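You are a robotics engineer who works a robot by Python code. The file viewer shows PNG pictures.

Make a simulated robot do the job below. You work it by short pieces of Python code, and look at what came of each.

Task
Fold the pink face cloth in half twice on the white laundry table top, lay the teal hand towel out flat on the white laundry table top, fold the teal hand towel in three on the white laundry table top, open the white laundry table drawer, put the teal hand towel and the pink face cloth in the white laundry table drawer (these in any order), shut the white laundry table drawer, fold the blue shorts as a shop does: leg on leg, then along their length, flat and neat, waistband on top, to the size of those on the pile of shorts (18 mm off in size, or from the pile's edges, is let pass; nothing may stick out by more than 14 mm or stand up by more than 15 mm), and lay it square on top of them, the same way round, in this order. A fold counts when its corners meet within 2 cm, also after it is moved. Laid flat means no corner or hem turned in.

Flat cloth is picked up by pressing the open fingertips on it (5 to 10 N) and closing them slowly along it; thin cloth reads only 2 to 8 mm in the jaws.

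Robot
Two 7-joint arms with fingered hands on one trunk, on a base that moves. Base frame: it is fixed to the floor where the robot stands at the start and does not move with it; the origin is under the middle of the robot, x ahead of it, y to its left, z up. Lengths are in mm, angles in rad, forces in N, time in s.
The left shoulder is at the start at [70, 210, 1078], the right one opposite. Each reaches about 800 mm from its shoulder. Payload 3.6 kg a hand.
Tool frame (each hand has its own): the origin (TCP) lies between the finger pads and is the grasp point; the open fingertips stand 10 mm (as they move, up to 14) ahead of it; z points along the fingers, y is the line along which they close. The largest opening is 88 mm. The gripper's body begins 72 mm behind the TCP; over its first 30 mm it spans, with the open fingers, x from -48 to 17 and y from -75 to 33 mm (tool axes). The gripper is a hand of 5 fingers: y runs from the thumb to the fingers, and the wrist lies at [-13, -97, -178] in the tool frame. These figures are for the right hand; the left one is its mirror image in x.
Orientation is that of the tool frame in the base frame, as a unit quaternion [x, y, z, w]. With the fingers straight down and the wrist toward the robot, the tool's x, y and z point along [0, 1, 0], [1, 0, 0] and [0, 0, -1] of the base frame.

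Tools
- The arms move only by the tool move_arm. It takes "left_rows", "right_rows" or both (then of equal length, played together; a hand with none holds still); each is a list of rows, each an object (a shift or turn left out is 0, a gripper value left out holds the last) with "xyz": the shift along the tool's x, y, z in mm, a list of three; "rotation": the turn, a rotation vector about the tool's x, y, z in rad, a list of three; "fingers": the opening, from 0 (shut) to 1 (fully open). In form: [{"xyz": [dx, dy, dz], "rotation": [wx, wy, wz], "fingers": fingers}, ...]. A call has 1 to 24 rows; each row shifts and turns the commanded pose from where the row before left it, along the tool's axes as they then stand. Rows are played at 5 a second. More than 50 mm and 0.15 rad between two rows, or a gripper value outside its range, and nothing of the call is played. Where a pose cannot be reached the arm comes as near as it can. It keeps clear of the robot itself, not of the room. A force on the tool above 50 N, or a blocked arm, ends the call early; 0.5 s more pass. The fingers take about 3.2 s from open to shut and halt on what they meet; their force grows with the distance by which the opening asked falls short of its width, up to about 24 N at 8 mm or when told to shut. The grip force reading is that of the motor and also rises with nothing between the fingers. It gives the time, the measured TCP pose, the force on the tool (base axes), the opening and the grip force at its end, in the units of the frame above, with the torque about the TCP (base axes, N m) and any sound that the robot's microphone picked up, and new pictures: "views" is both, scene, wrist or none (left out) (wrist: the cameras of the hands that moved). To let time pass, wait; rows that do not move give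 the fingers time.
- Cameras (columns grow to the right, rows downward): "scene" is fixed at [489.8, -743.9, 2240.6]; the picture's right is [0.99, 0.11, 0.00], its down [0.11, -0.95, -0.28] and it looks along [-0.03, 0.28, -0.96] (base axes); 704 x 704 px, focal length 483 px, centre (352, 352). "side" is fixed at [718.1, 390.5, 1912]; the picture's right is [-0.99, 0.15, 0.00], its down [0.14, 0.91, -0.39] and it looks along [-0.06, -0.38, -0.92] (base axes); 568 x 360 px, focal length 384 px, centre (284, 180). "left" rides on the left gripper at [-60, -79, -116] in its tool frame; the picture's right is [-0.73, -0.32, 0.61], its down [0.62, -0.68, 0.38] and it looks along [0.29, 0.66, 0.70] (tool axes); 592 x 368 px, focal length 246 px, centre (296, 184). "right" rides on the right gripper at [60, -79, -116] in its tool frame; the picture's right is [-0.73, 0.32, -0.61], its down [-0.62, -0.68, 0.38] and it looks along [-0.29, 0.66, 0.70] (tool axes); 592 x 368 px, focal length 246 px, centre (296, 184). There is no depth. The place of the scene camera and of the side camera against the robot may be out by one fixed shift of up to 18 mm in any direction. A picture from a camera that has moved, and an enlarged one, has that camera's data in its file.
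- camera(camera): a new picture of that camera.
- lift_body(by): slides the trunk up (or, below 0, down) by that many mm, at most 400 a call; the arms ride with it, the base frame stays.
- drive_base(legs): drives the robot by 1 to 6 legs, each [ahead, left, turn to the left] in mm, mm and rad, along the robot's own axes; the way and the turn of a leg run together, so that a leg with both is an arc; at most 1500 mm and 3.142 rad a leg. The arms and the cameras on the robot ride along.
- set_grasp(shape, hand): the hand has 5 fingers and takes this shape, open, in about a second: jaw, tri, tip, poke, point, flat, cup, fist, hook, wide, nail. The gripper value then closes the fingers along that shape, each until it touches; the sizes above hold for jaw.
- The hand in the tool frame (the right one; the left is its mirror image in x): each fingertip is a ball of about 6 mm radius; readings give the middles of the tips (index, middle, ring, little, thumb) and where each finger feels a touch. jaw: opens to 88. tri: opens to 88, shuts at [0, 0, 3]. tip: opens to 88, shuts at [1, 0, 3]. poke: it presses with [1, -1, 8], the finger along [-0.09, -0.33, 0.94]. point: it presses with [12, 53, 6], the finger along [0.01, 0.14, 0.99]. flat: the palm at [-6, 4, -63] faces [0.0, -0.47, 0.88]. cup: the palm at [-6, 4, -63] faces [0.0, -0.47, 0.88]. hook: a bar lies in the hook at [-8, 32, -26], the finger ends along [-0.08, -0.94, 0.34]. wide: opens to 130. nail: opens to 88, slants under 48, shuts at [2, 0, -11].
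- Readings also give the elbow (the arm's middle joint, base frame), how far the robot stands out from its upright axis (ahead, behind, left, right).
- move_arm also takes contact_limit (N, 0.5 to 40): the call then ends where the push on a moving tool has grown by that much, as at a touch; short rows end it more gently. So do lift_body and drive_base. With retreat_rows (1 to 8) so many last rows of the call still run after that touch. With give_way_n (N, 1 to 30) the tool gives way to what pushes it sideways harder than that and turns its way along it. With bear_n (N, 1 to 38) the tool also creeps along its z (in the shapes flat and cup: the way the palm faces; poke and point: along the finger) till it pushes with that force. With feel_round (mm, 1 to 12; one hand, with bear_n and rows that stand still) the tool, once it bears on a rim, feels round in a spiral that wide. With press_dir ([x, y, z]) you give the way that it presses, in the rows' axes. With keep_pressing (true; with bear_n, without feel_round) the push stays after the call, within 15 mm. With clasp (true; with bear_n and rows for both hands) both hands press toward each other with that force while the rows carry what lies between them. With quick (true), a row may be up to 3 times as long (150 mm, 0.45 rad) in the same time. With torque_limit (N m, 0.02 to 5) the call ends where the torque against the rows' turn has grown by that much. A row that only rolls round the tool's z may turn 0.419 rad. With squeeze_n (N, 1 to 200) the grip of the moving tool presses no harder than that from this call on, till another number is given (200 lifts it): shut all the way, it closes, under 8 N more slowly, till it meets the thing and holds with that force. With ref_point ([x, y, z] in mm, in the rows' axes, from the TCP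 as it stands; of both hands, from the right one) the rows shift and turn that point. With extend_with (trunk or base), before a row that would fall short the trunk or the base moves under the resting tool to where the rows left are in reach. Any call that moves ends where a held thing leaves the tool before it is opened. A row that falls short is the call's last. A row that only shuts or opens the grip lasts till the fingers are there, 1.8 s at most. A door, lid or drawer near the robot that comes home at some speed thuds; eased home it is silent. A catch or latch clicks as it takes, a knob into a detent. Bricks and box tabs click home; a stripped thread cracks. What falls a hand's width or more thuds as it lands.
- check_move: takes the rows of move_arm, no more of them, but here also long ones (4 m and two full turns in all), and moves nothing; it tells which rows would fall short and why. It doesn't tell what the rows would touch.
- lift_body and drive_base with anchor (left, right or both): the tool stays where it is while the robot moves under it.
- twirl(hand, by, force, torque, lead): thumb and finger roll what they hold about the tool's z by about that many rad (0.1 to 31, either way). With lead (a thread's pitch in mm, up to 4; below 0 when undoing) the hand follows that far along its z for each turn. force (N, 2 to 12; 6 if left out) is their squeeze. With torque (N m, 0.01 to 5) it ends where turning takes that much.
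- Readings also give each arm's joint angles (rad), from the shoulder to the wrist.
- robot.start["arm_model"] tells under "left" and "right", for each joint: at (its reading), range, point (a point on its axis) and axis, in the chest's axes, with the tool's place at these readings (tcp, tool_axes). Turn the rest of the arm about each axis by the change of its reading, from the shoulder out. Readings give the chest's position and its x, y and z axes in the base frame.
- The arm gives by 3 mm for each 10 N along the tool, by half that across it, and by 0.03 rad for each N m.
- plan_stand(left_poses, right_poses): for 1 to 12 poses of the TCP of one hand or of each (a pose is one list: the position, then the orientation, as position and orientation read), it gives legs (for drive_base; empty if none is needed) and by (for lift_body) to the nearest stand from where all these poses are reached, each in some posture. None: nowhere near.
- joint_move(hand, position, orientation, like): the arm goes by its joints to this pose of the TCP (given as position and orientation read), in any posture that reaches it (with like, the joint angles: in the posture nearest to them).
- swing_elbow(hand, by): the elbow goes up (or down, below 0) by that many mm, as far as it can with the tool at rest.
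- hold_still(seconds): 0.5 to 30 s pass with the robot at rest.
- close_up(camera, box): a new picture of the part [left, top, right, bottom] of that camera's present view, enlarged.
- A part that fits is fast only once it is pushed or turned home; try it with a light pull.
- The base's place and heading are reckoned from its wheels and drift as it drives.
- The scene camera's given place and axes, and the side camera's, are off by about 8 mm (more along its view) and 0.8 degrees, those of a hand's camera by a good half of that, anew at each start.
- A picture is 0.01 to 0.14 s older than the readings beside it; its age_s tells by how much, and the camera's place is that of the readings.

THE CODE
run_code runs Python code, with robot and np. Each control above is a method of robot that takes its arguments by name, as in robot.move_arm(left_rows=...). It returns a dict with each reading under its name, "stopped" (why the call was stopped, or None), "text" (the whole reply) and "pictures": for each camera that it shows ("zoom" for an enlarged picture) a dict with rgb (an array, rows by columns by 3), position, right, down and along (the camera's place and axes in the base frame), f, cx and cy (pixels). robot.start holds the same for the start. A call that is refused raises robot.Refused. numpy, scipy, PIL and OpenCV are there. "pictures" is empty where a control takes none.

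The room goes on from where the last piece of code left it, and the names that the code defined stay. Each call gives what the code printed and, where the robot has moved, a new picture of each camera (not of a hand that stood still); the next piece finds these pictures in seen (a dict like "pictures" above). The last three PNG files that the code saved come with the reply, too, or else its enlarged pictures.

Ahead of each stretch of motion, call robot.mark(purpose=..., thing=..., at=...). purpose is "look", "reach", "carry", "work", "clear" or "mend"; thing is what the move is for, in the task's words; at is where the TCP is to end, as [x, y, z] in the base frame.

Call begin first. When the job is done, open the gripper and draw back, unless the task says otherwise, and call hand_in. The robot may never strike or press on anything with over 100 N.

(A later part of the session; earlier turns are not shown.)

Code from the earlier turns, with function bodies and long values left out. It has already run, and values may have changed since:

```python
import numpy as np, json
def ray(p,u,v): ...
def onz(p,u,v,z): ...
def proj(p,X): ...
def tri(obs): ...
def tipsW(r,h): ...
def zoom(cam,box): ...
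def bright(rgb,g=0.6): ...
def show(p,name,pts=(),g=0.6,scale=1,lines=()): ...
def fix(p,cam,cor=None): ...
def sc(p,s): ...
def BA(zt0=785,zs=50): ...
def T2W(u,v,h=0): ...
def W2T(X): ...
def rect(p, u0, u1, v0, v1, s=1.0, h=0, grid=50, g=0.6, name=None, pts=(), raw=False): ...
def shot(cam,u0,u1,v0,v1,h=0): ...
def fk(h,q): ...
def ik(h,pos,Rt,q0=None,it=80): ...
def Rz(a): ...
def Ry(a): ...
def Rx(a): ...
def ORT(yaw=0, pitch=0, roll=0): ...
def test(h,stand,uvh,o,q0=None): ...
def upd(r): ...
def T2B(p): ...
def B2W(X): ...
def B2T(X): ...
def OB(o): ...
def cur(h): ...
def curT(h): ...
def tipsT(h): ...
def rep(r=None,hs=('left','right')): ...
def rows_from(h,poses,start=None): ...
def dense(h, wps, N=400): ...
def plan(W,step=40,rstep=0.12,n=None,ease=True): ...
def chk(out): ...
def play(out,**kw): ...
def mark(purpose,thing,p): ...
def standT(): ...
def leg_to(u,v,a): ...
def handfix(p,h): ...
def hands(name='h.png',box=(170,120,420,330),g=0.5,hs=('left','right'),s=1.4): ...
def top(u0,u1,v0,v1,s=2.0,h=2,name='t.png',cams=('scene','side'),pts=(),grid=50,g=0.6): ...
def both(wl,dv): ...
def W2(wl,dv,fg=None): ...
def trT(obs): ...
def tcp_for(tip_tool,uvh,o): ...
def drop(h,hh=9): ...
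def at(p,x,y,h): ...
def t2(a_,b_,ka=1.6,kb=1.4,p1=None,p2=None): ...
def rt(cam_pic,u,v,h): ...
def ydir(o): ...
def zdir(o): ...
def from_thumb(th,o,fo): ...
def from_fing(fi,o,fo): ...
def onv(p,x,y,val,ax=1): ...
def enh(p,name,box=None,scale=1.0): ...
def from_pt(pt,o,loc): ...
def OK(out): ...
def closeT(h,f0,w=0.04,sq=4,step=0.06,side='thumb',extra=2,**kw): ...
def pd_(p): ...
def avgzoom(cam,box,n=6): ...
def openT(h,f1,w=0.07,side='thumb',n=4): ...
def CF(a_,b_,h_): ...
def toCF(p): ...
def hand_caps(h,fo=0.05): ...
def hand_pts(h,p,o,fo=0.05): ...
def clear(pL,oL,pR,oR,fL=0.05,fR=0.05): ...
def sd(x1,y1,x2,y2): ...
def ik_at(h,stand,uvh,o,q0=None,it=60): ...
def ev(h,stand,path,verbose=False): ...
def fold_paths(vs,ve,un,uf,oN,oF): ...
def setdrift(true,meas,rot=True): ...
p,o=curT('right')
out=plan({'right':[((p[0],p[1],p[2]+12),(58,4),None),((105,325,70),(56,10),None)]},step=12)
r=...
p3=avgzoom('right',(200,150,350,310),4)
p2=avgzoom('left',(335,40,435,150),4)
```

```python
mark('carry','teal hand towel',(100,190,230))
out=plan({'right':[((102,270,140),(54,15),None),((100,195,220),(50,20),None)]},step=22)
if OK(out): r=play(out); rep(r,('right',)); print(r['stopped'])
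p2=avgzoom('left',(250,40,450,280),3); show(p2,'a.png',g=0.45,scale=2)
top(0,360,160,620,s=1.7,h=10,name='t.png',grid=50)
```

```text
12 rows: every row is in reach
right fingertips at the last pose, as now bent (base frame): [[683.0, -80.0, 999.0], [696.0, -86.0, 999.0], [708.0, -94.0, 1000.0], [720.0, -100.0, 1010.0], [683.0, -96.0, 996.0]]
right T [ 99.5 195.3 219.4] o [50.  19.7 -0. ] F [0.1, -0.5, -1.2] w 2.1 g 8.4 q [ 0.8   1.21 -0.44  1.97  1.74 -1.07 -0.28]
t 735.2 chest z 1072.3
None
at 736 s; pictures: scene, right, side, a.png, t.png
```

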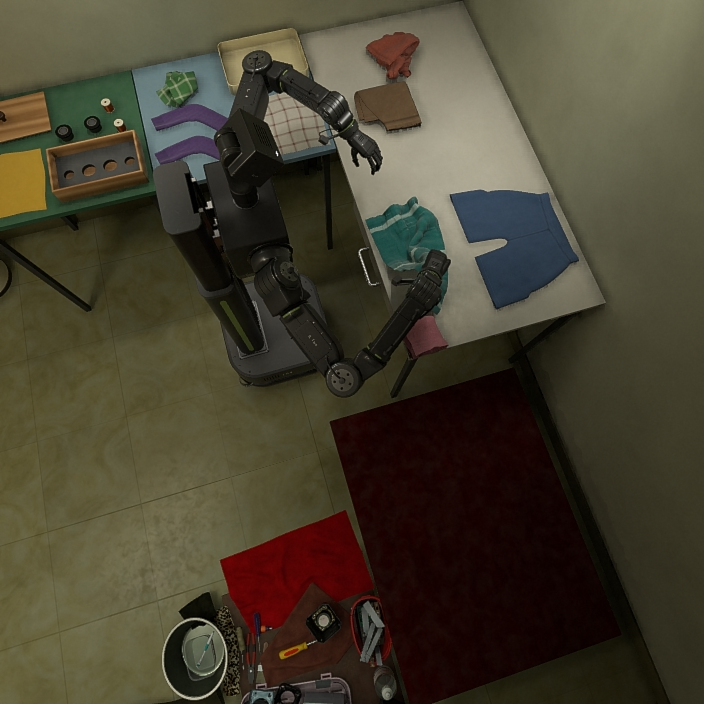

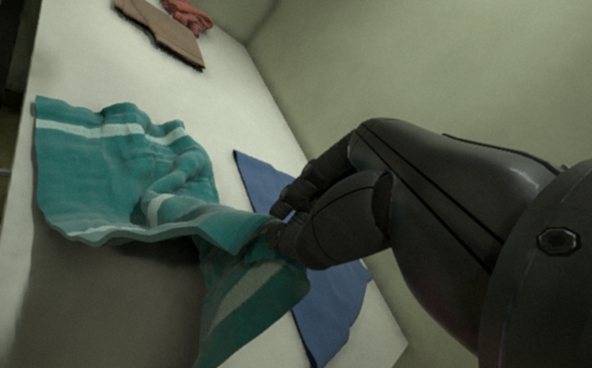

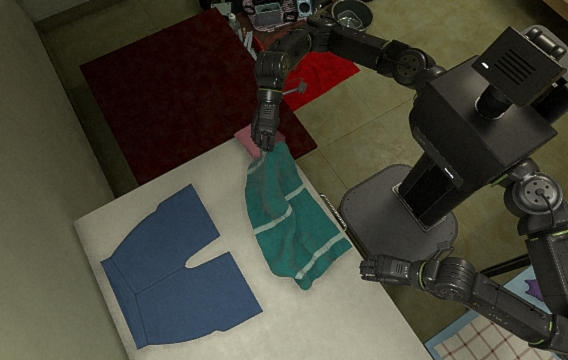

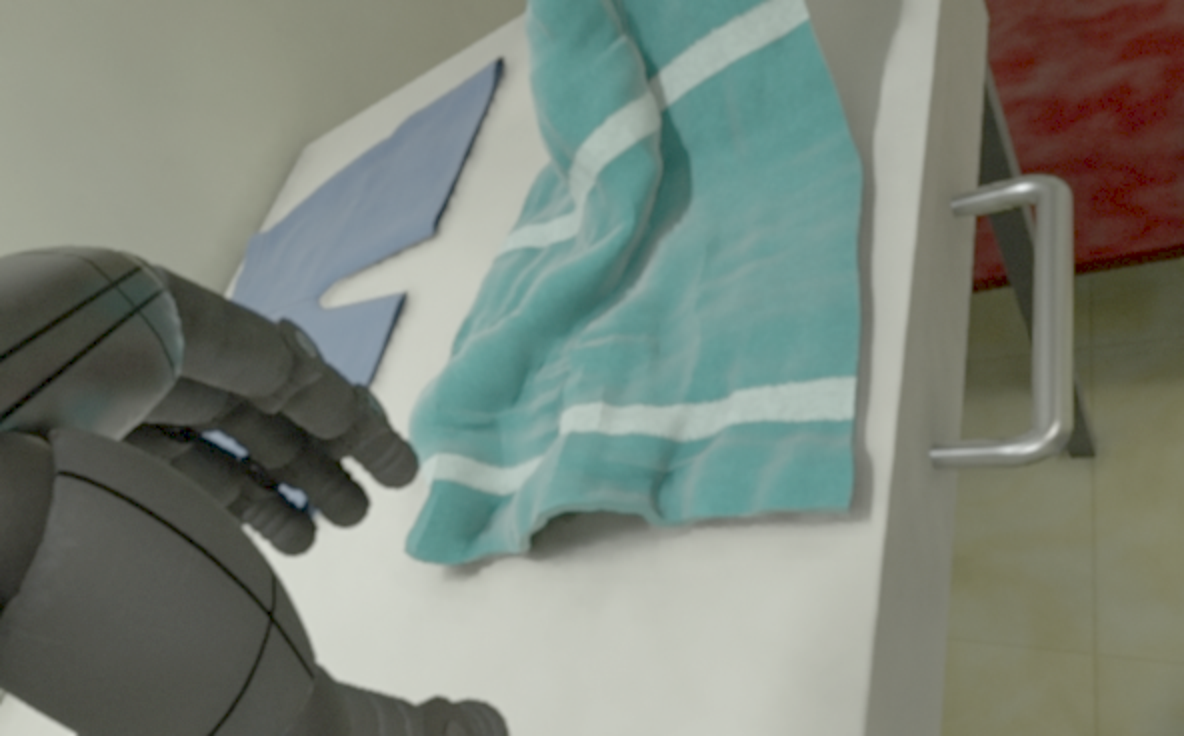

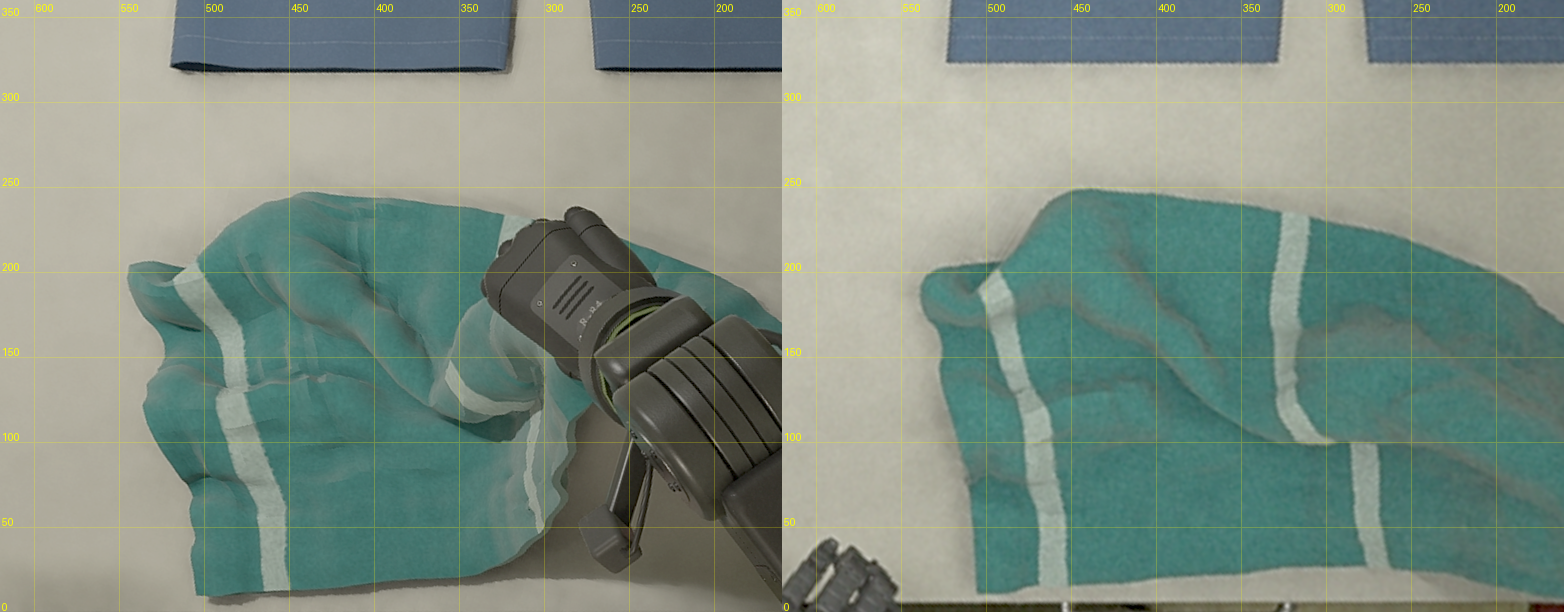

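```python
p3=avgzoom('right',(200,150,350,310),4); show(p3,'a.png',g=0.45,scale=2)
p4=avgzoom('right',(15,75,115,150),4); show(p4,'b.png',g=0.45,scale=1.5)
print(at(p2,850/2,511/2,6), at(p2,853/2,421/2,6), at(p2,856/2,378/2,6), at(p2,680/2,520/2,6))
print(tipsT('right'))
```

```text
[ 13.9 502.9   6. ] [ 16.5 468.    6. ] [ 17.3 449.8   6. ] [ 73.3 507.1   6. ]
[[101.389 205.074 218.892]
 [110.296 194.223 218.085]
 [117.623 181.806 220.202]
 [126.041 171.47  230.151]
 [ 95.346 191.353 214.593]]
at 736 s; pictures: a.png, b.png
```

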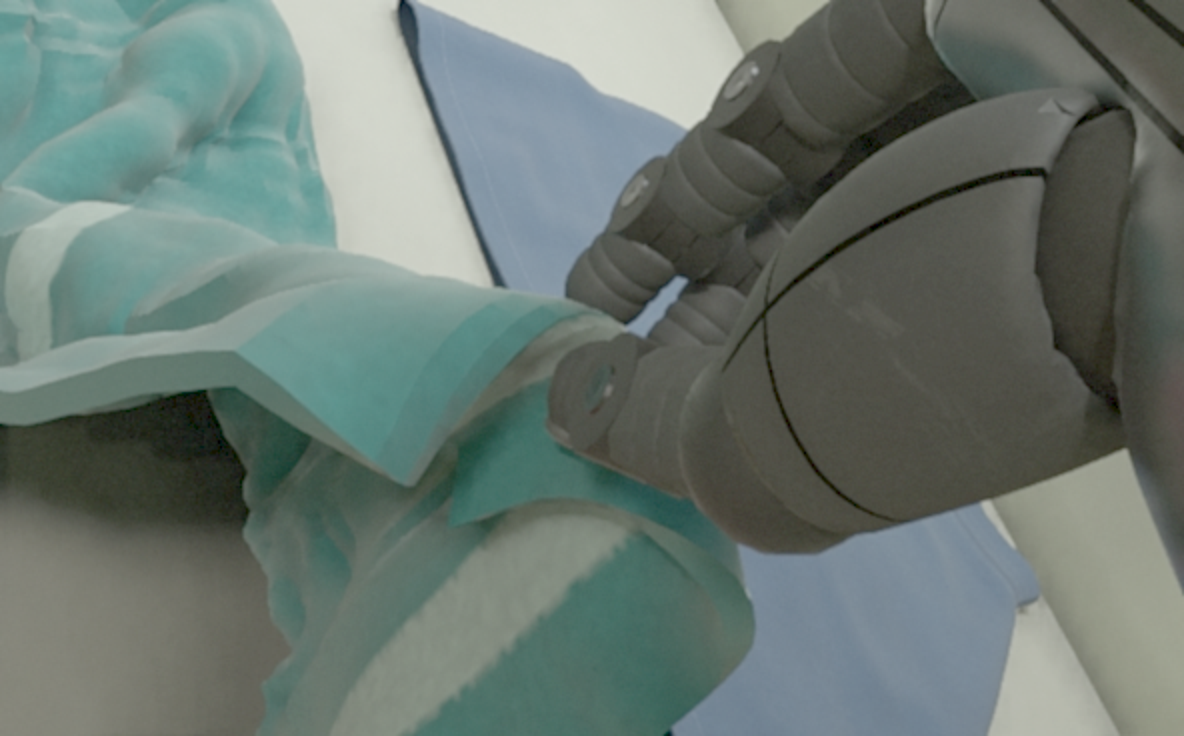

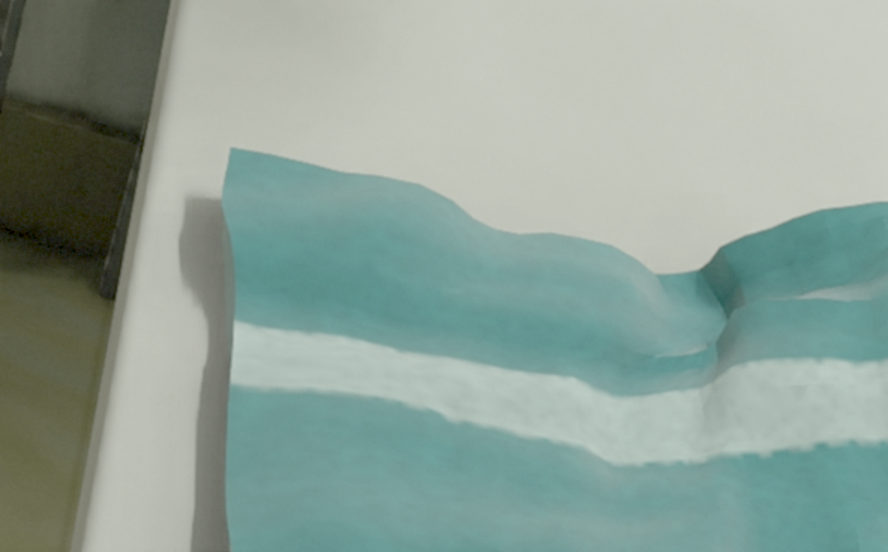

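```python
print('B',trT([(p2,850/2,511/2),(p4,232/1.5,149/1.5)]))
print('stripe',trT([(p2,853/2,421/2),(p4,235/1.5,322/1.5)]),trT([(p2,856/2,378/2),(p4,232/1.5,384/1.5)]))
print('table edge',at(p4,150/1.5,150/1.5,2),at(p4,100/1.5,450/1.5,2),at(p2,878/2,560/2,2))
p5=avgzoom('left',(330,170,430,240),5); show(p5,'a.png',g=0.45,scale=2)
```

```text
B (array([ 11.4, 505.2,  10.8]), [0.9, 0.9])
stripe (array([ 15.1, 468.1,   6.2]), [1.2, 1.2]) (array([ 15.4, 451.5,   8.3]), [1.1, 1.1])
table edge [  1.9 509.2   2. ] [  2.2 437.1   2. ] [  5.5 518.1   2. ]
at 736 s; pictures: a.png
```

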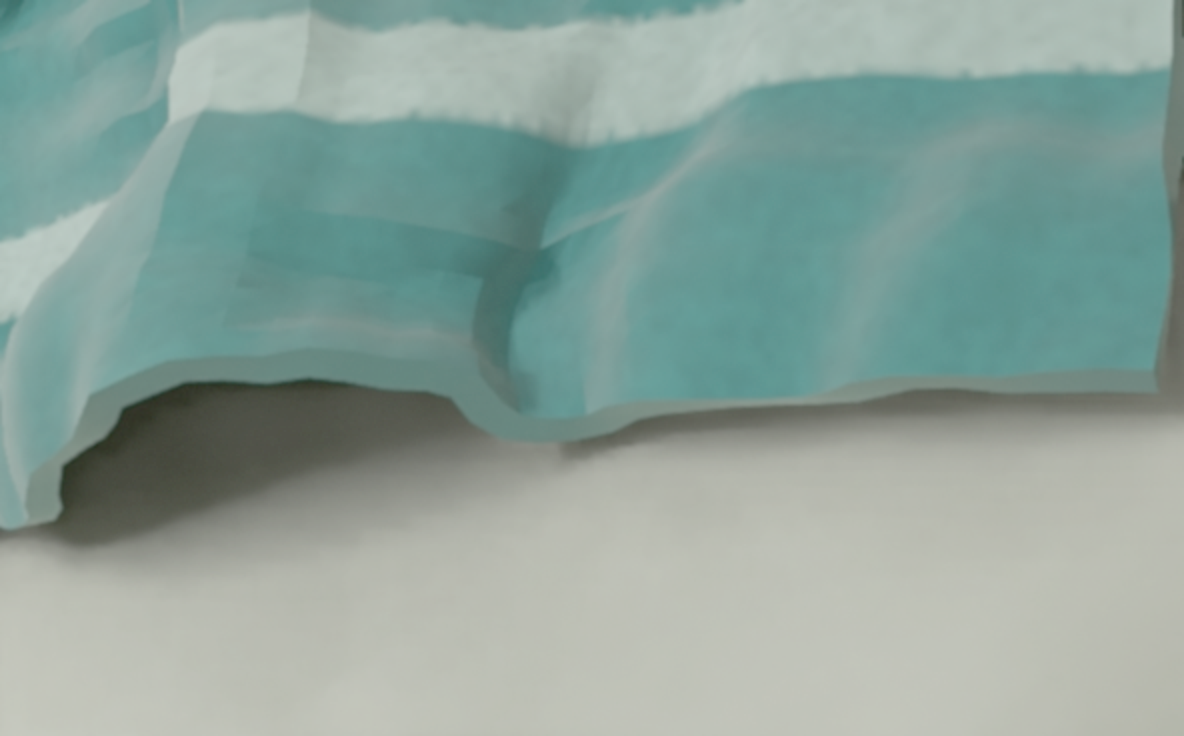

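```python
yw=-45; d_=np.array([np.cos(np.radians(yw)),np.sin(np.radians(yw))])
th=np.array([11.4,505.2])+14*d_
o_=(yw,1.5,0); tp=np.array(from_thumb((th[0],th[1],13.0),o_,0.37)); print(tp)
mark('reach','teal hand towel',tp)
out=plan({'left':[((tp[0],tp[1]+10,70),(yw,4),0.37),(tuple(tp),o_,0.37)]},step=30)
if OK(out):
    r=play(out); rep(r,('left',))
    r=robot.move_arm(left_rows=[{}]*5,bear_n=6,press_dir=pd_(1.5)); upd(r); rep(r,('left',)); print(tipsT('left'),r.get('left_touch'))
hands(hs=('left',),box=(220,140,400,300),s=2)
```

```text
[ 37.356 479.244  16.095]
9 rows: every row is in reach
left fingertips at the last pose, as now bent (base frame): [[544.0, 132.0, 793.0], [550.0, 146.0, 793.0], [555.0, 158.0, 797.0], [561.0, 169.0, 807.0], [490.0, 160.0, 792.0]]
left T [ 37.4 478.8  15.9] o [-45.2   1.6  -0.1] F [0.8, 0.5, 0.5] w 33.9 g 0.0 q [ 1.06  0.75 -1.36  2.17  0.78 -1.09  0.66]
t 738.6 chest z 1073.3
left T [ 37.5 479.   13.3] o [-45.2   1.6  -0.1] F [-0.7, 1.1, 6.2] w 30.3 g 0.1 q [ 1.05  0.75 -1.36  2.17  0.78 -1.09  0.66]
t 740.2 chest z 1073.4
[[ 49.52  460.099  10.514]
 [ 59.882 469.958  10.198]
 [ 70.376 478.843  14.106]
 [ 80.697 486.637  23.336]
 [ 21.433 494.758   9.275]] None
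at 740 s; pictures: scene, left, side, h.png
```

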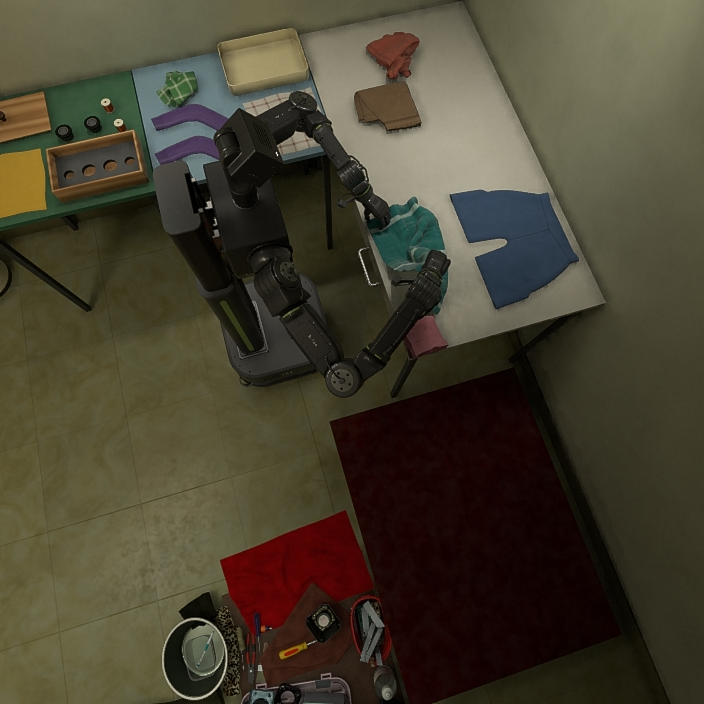

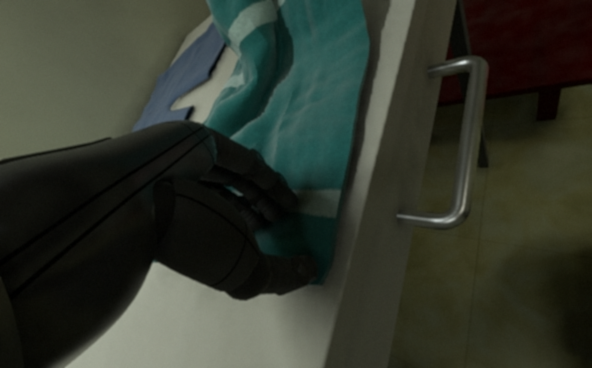

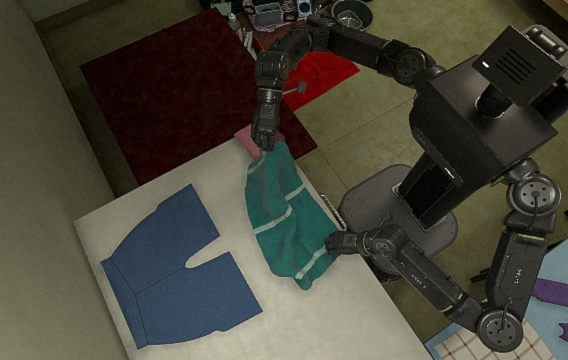

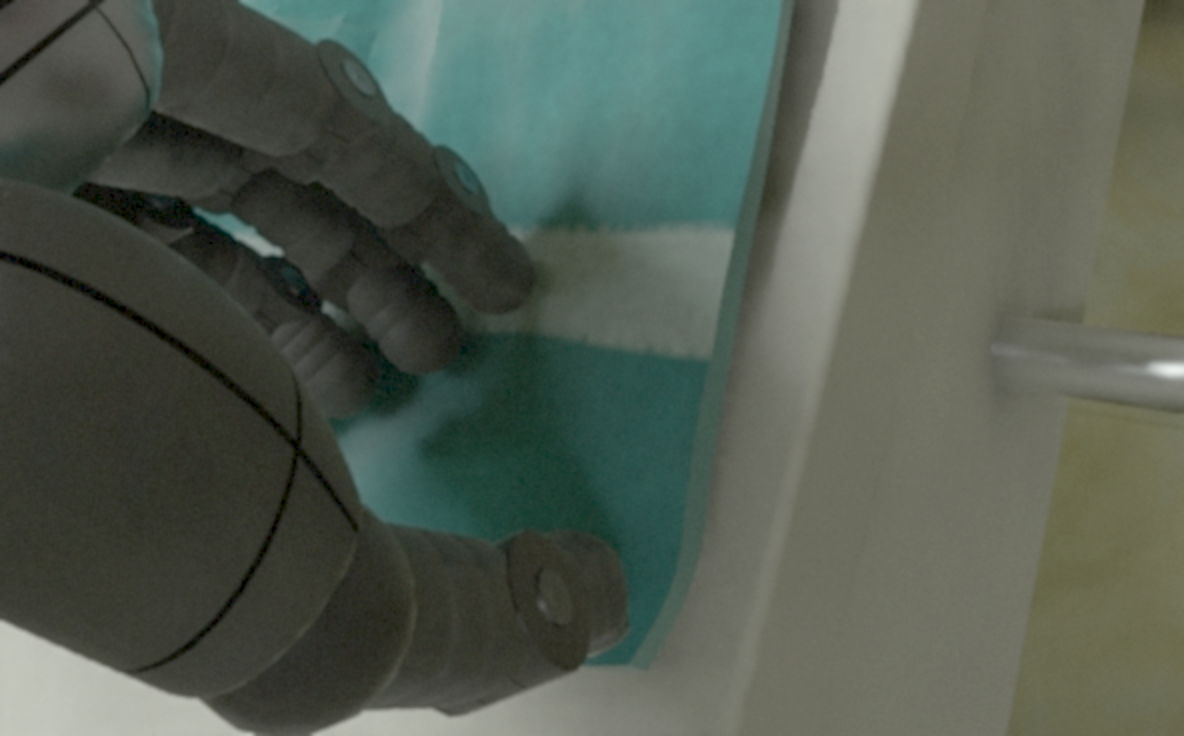

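```python
mark('work','teal hand towel',(37,479,13))
r=closeT('left',0.37,w=0.06,sq=7.5,step=0.05,side='mid',extra=3,bear_n=5,press_dir=pd_(1.5)); rep(r,('left',)); print(r['stopped'],tipsT('left'),r.get('left_touch'))
p3=avgzoom('left',(250,165,365,280),6); p2=avgzoom('right',(10,70,130,160),6)
show(p3,'a.png',g=0.4,scale=2); show(p2,'b.png',g=0.45,scale=1.6)
```

```text
left T [ 37.8 479.3  11.1] o [-45.2   1.8  -0.1] F [1.0, 0.5, 5.3] w 12.9 g 7.7 q [ 1.04  0.75 -1.36  2.17  0.77 -1.08  0.66]
t 744.0 chest z 1073.4
None [[ 40.822 469.347   9.305]
 [ 51.96  478.425   9.018]
 [ 59.742 489.894  10.602]
 [ 69.45  497.75   20.92 ]
 [ 35.375 481.223  11.101]] None
at 744 s; pictures: scene, left, side, a.png, b.png
```

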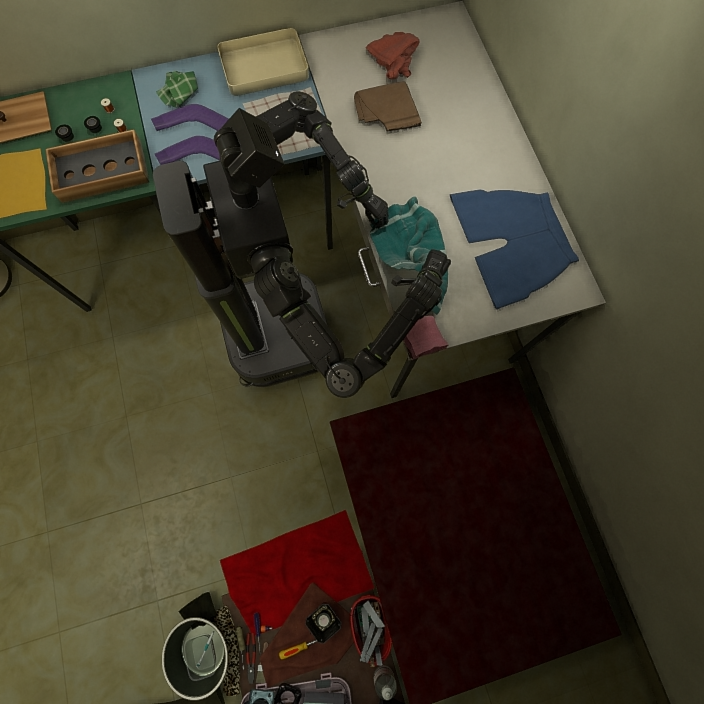

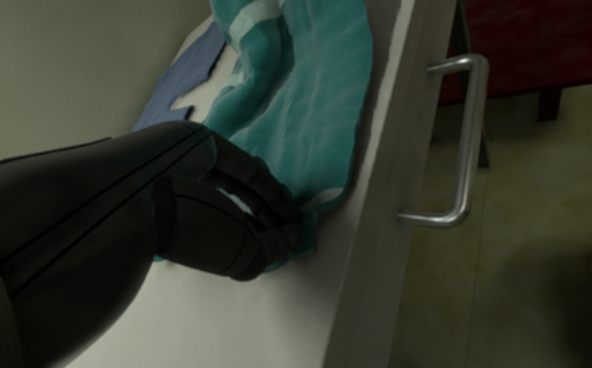

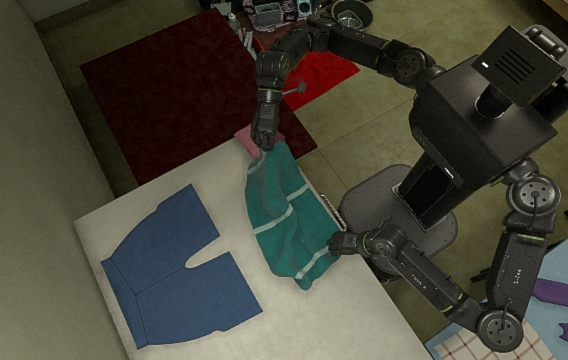

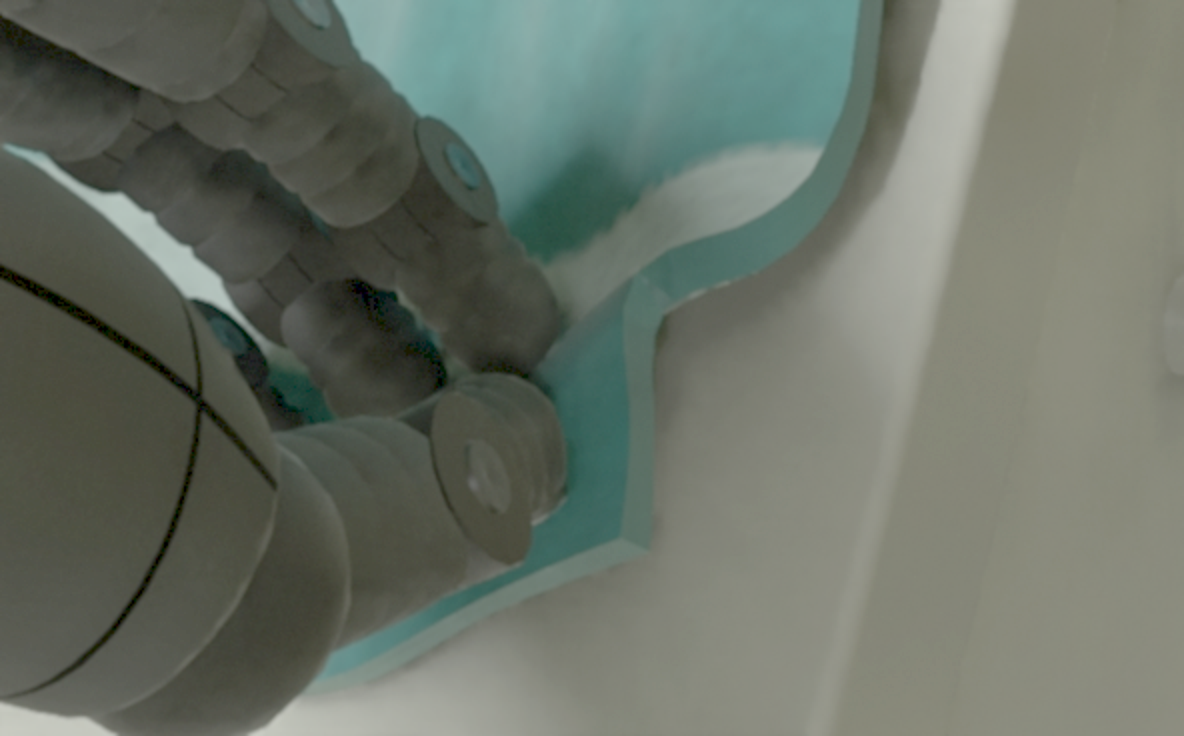

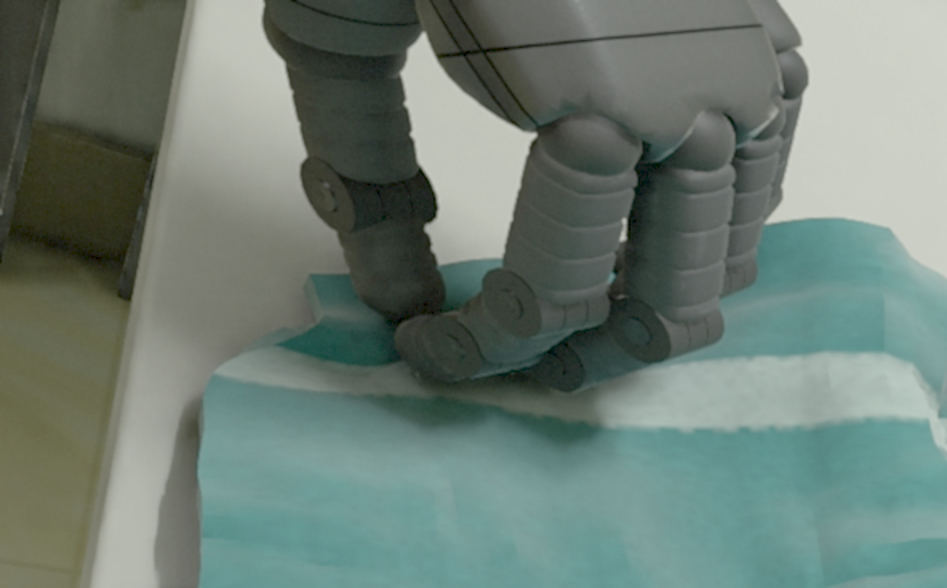

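```python
p,o=curT('left')
mark('carry','teal hand towel',(45,485,60))
out=plan({'left':[((p[0],p[1],p[2]+10),(-45,2),None),((45,483,55),(-45,8),None)]},step=10)
if OK(out): r=play(out); rep(r,('left',)); print(r['stopped'],tipsT('left'))
p3=avgzoom('left',(250,165,365,280),4); p2=avgzoom('right',(10,40,150,160),4)
show(p3,'a.png',g=0.4,scale=2); show(p2,'b.png',g=0.45,scale=1.6)
```

```text
7 rows: every row is in reach
left fingertips at the last pose, as now bent (base frame): [[530.0, 146.0, 832.0], [537.0, 158.0, 832.0], [540.0, 173.0, 833.0], [545.0, 184.0, 844.0], [520.0, 154.0, 832.0]]
STOPPED: stopped in row 4 (left hand): the held thing left the tool; the commanded pose is now the measured one
left T [ 39.4 480.1  33.8] o [-44.8   3.    0.1] F [1.0, 1.5, 0.1] w 0.3 g 0.0 q [ 1.08  0.76 -1.33  2.2   0.8  -1.11  0.67]
t 745.2 chest z 1073.3
stopped in row 4 (left hand): the held thing left the tool; the commanded pose is now the measured one [[ 40.041 472.649  29.783]
 [ 51.139 481.781  30.879]
 [ 56.815 494.036  32.761]
 [ 66.778 502.443  43.453]
 [ 36.185 482.67   31.386]]
at 745 s; pictures: scene, left, side, a.png, b.png
```

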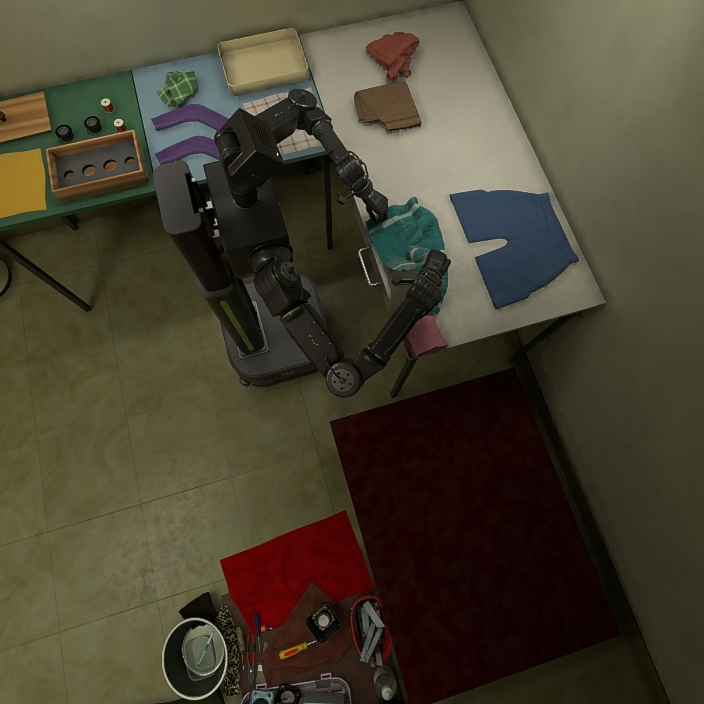

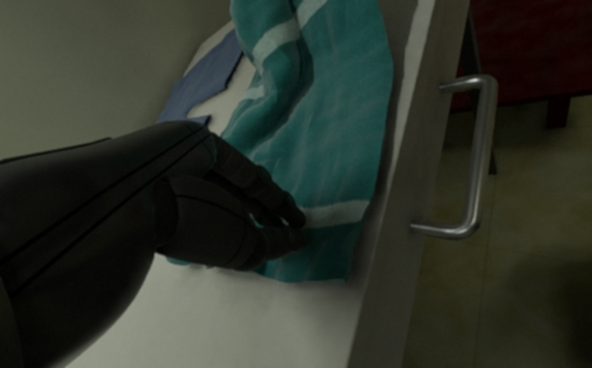

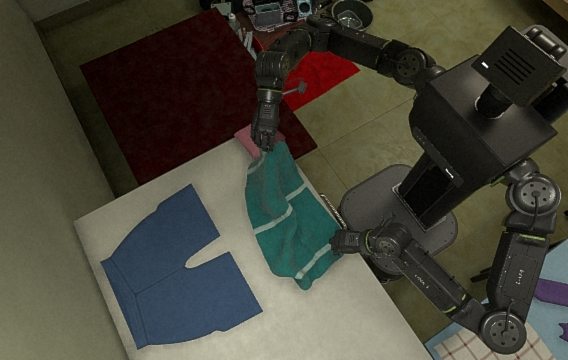

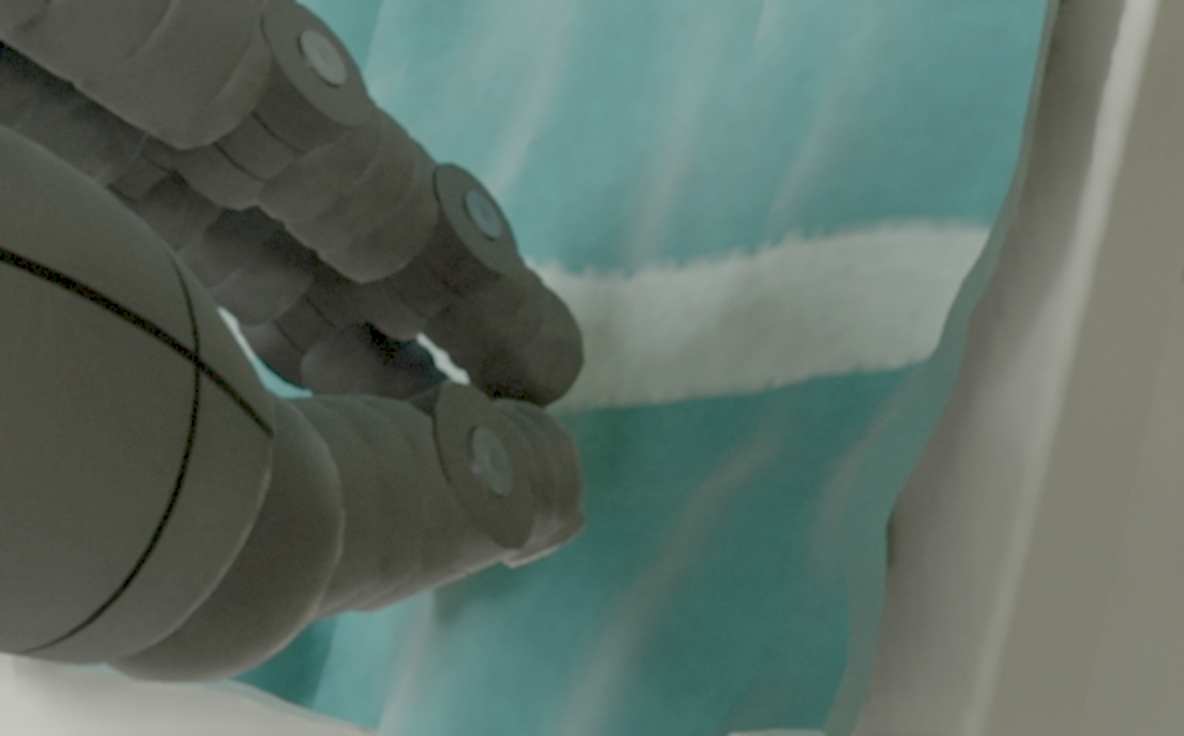

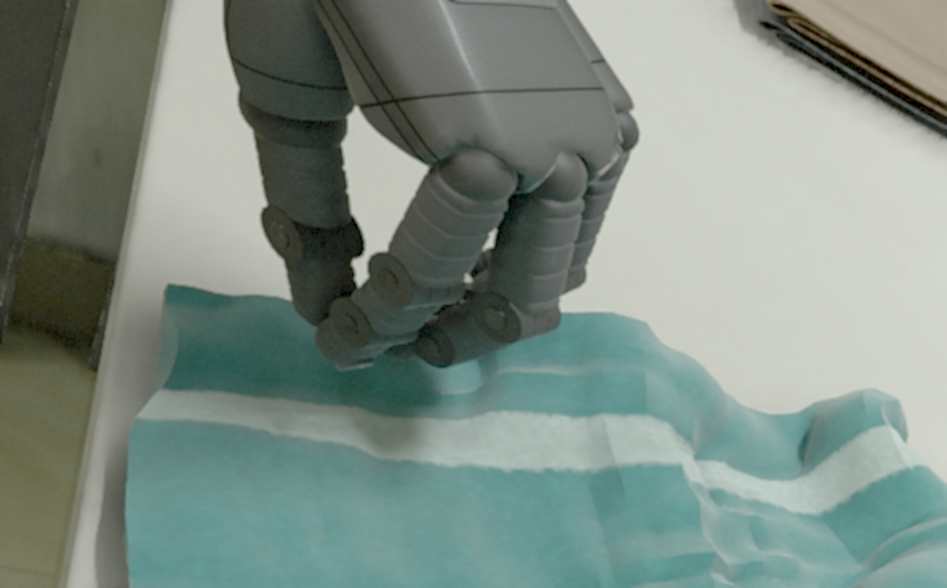

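```python
p4=avgzoom('right',(10,40,150,160),4); p5=robot.camera(camera='left')['pictures']['left']
Bc=at(p4,167/1.6,286/1.6,8); print(Bc)
yw=-45; d_=np.array([np.cos(np.radians(yw)),np.sin(np.radians(yw))])
th=Bc[:2]+13*d_
o_=(yw,1.0,0); tp=np.array(from_thumb((th[0],th[1],12.0),o_,0.65)); print(tp)
mark('mend','teal hand towel',tp)
out=plan({'left':[((tp[0]-2,tp[1]+3,36),(yw,2),0.4),((tp[0],tp[1],30),(yw,1),0.65),(tuple(tp),o_,0.65)]},n=10)
if OK(out):
    r=play(out); rep(r,('left',))
    r=robot.move_arm(left_rows=[{}]*5,bear_n=6,press_dir=pd_(1)); upd(r); rep(r,('left',)); print(tipsT('left'),r.get('left_touch'))
hands(hs=('left',),box=(220,130,400,310),s=2)
```

```text
[  9.8 501.5   8. ]
[ 43.777 467.523  15.112]
10 rows: every row is in reach
left fingertips at the last pose, as now bent (base frame): [[532.0, 132.0, 791.0], [538.0, 145.0, 791.0], [539.0, 160.0, 794.0], [545.0, 170.0, 805.0], [524.0, 141.0, 792.0]]
left T [ 43.5 467.6  15. ] o [-44.8   1.2  -0.1] F [1.0, 1.3, 1.3] w 57.0 g 0.1 q [ 1.06  0.7  -1.35  2.14  0.78 -1.12  0.66]
t 748.1 chest z 1073.3
left T [ 43.5 467.4  12.8] o [-44.8   1.2  -0.1] F [0.2, 1.5, 4.6] w 57.0 g 0.1 q [ 1.05  0.7  -1.36  2.13  0.78 -1.11  0.66]
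t 749.2 chest z 1073.4
[[ 64.691 439.297  10.623]
 [ 73.92  449.72   10.082]
 [ 84.235 459.075  13.374]
 [ 93.451 467.709  25.063]
 [ 19.248 492.415   8.484]] None
at 749 s; pictures: scene, left, side, h.png
```

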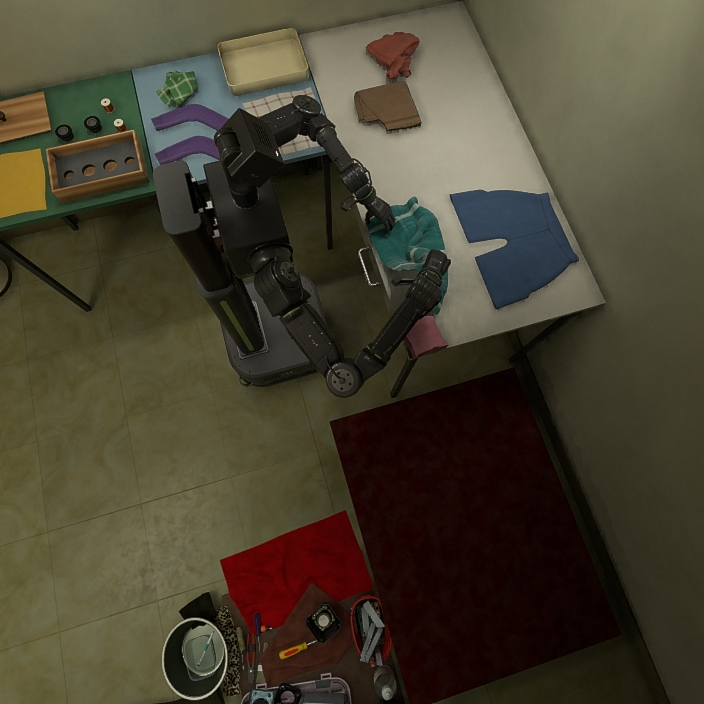

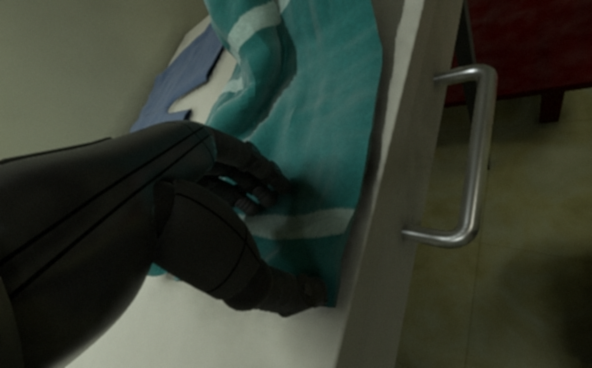

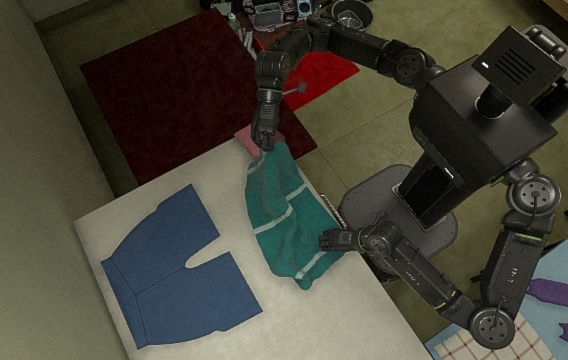

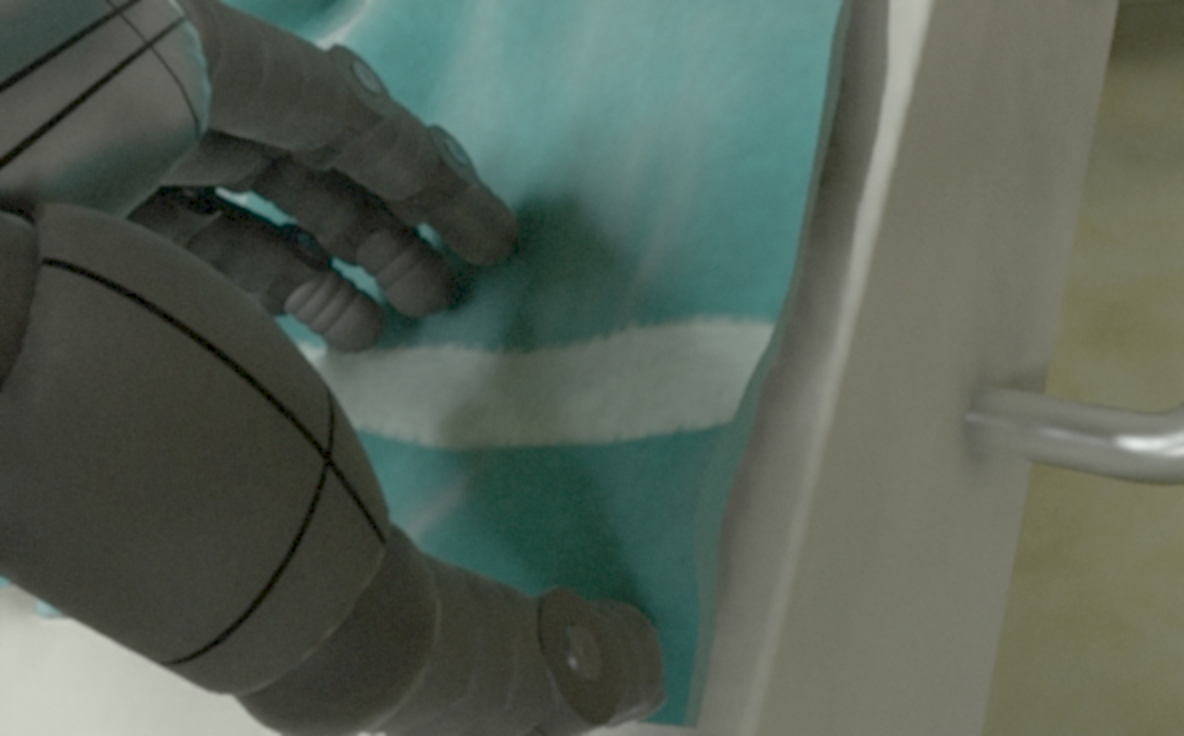

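```python
mark('work','teal hand towel',(43,467,13))
r=closeT('left',0.65,w=0.06,sq=7.5,step=0.06,side='mid',extra=3,bear_n=5,press_dir=pd_(1)); rep(r,('left',)); print(r['stopped'],tipsT('left'),r.get('left_touch'))
p3=avgzoom('left',(250,165,365,280),6); p2=avgzoom('right',(10,70,130,160),6)
show(p3,'a.png',g=0.4,scale=2); show(p2,'b.png',g=0.45,scale=1.6)
```

```text
left T [ 43.6 467.1  12.5] o [-44.8   1.3  -0.1] F [0.8, 0.6, 5.8] w 9.9 g 7.3 q [ 1.05  0.7  -1.36  2.13  0.78 -1.11  0.66]
t 752.9 chest z 1073.3
None [[ 48.338 455.933   9.767]
 [ 58.275 465.936   9.45 ]
 [ 65.329 479.086  11.734]
 [ 73.113 487.723  22.81 ]
 [ 37.723 473.793  10.193]] None
at 753 s; pictures: scene, left, side, a.png, b.png
```

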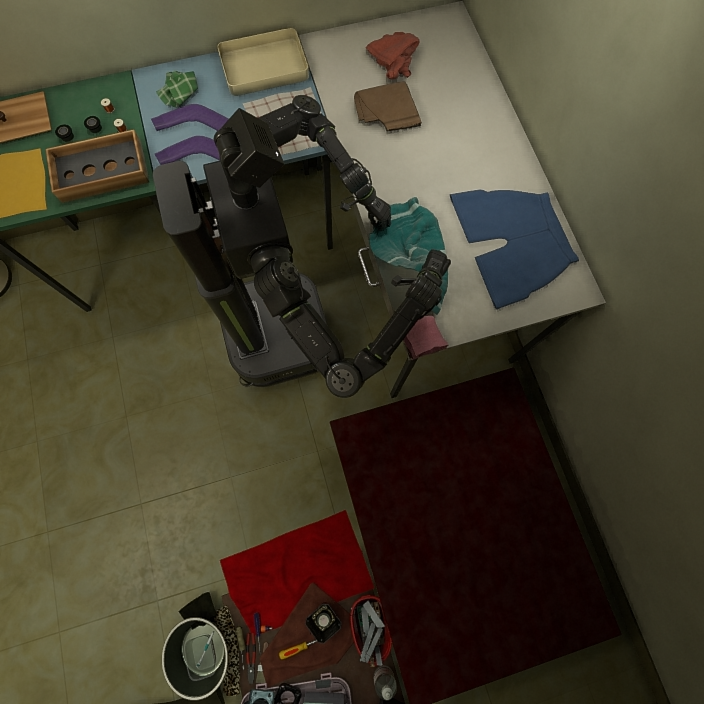

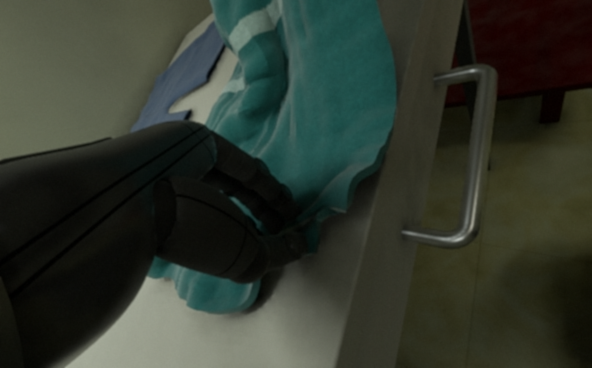

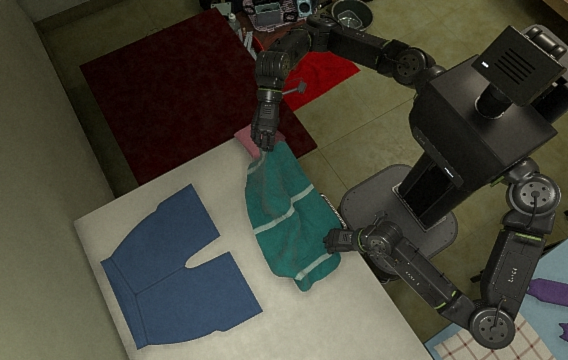

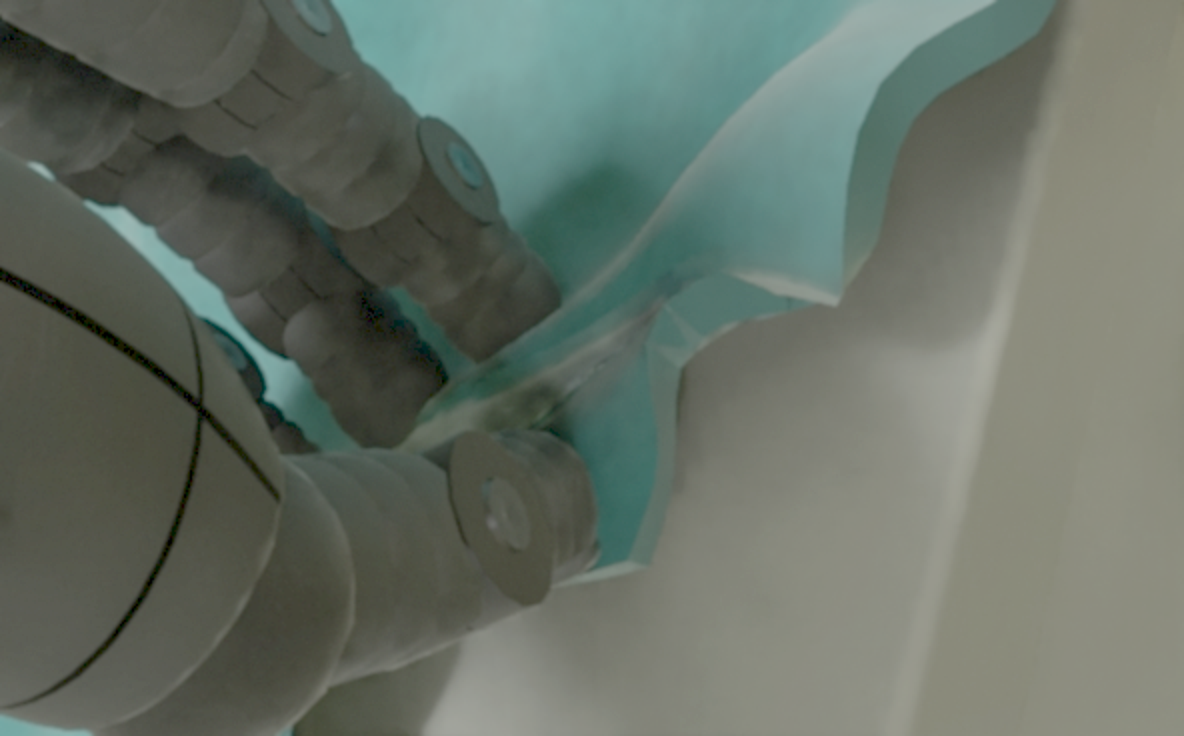

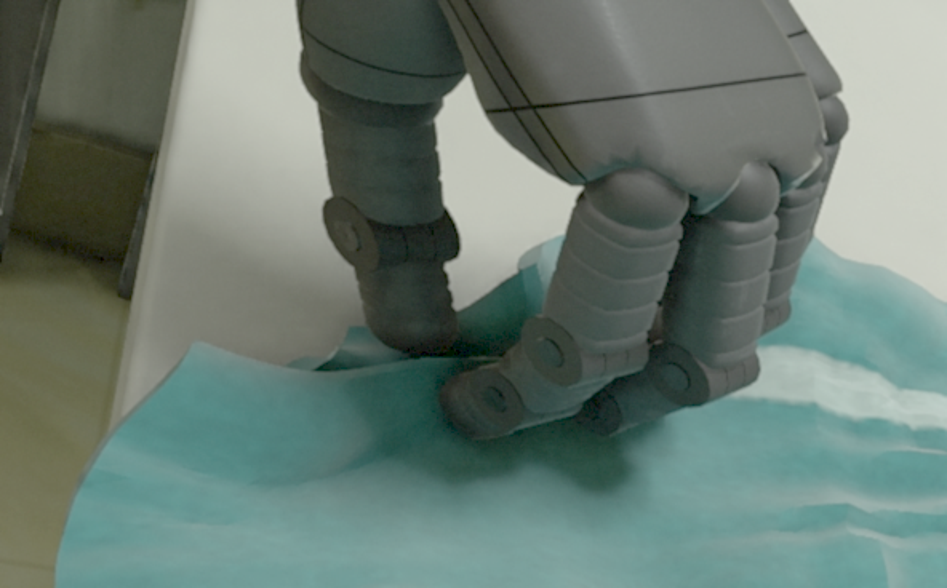

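```python
p,o=curT('left')
mark('carry','teal hand towel',(55,475,70))
out=plan({'left':[((p[0],p[1],p[2]+10),(-45,2),None),((55,475,65),(-45,8),None)]},step=10)
if OK(out): r=play(out); rep(r,('left',)); print(r['stopped'],tipsT('left'))
p3=avgzoom('left',(250,165,365,280),4); p2=avgzoom('right',(10,20,170,160),4)
show(p3,'a.png',g=0.4,scale=2); show(p2,'b.png',g=0.45,scale=1.6)
```

```text
8 rows: every row is in reach
left fingertips at the last pose, as now bent (base frame): [[545.0, 142.0, 841.0], [550.0, 156.0, 841.0], [552.0, 170.0, 842.0], [555.0, 182.0, 853.0], [528.0, 154.0, 839.0]]
left T [ 54.9 475.   62.7] o [-45.3   7.7  -0. ] F [0.4, 0.7, 0.2] w 10.5 g 7.1 q [ 1.09  0.77 -1.27  2.2   0.82 -1.07  0.64]
t 754.9 chest z 1073.3
None [[ 59.177 464.239  61.618]
 [ 68.895 474.323  61.866]
 [ 75.337 487.293  62.233]
 [ 83.779 496.116  73.683]
 [ 49.7   478.658  61.348]]
at 755 s; pictures: scene, left, side, a.png, b.png
```

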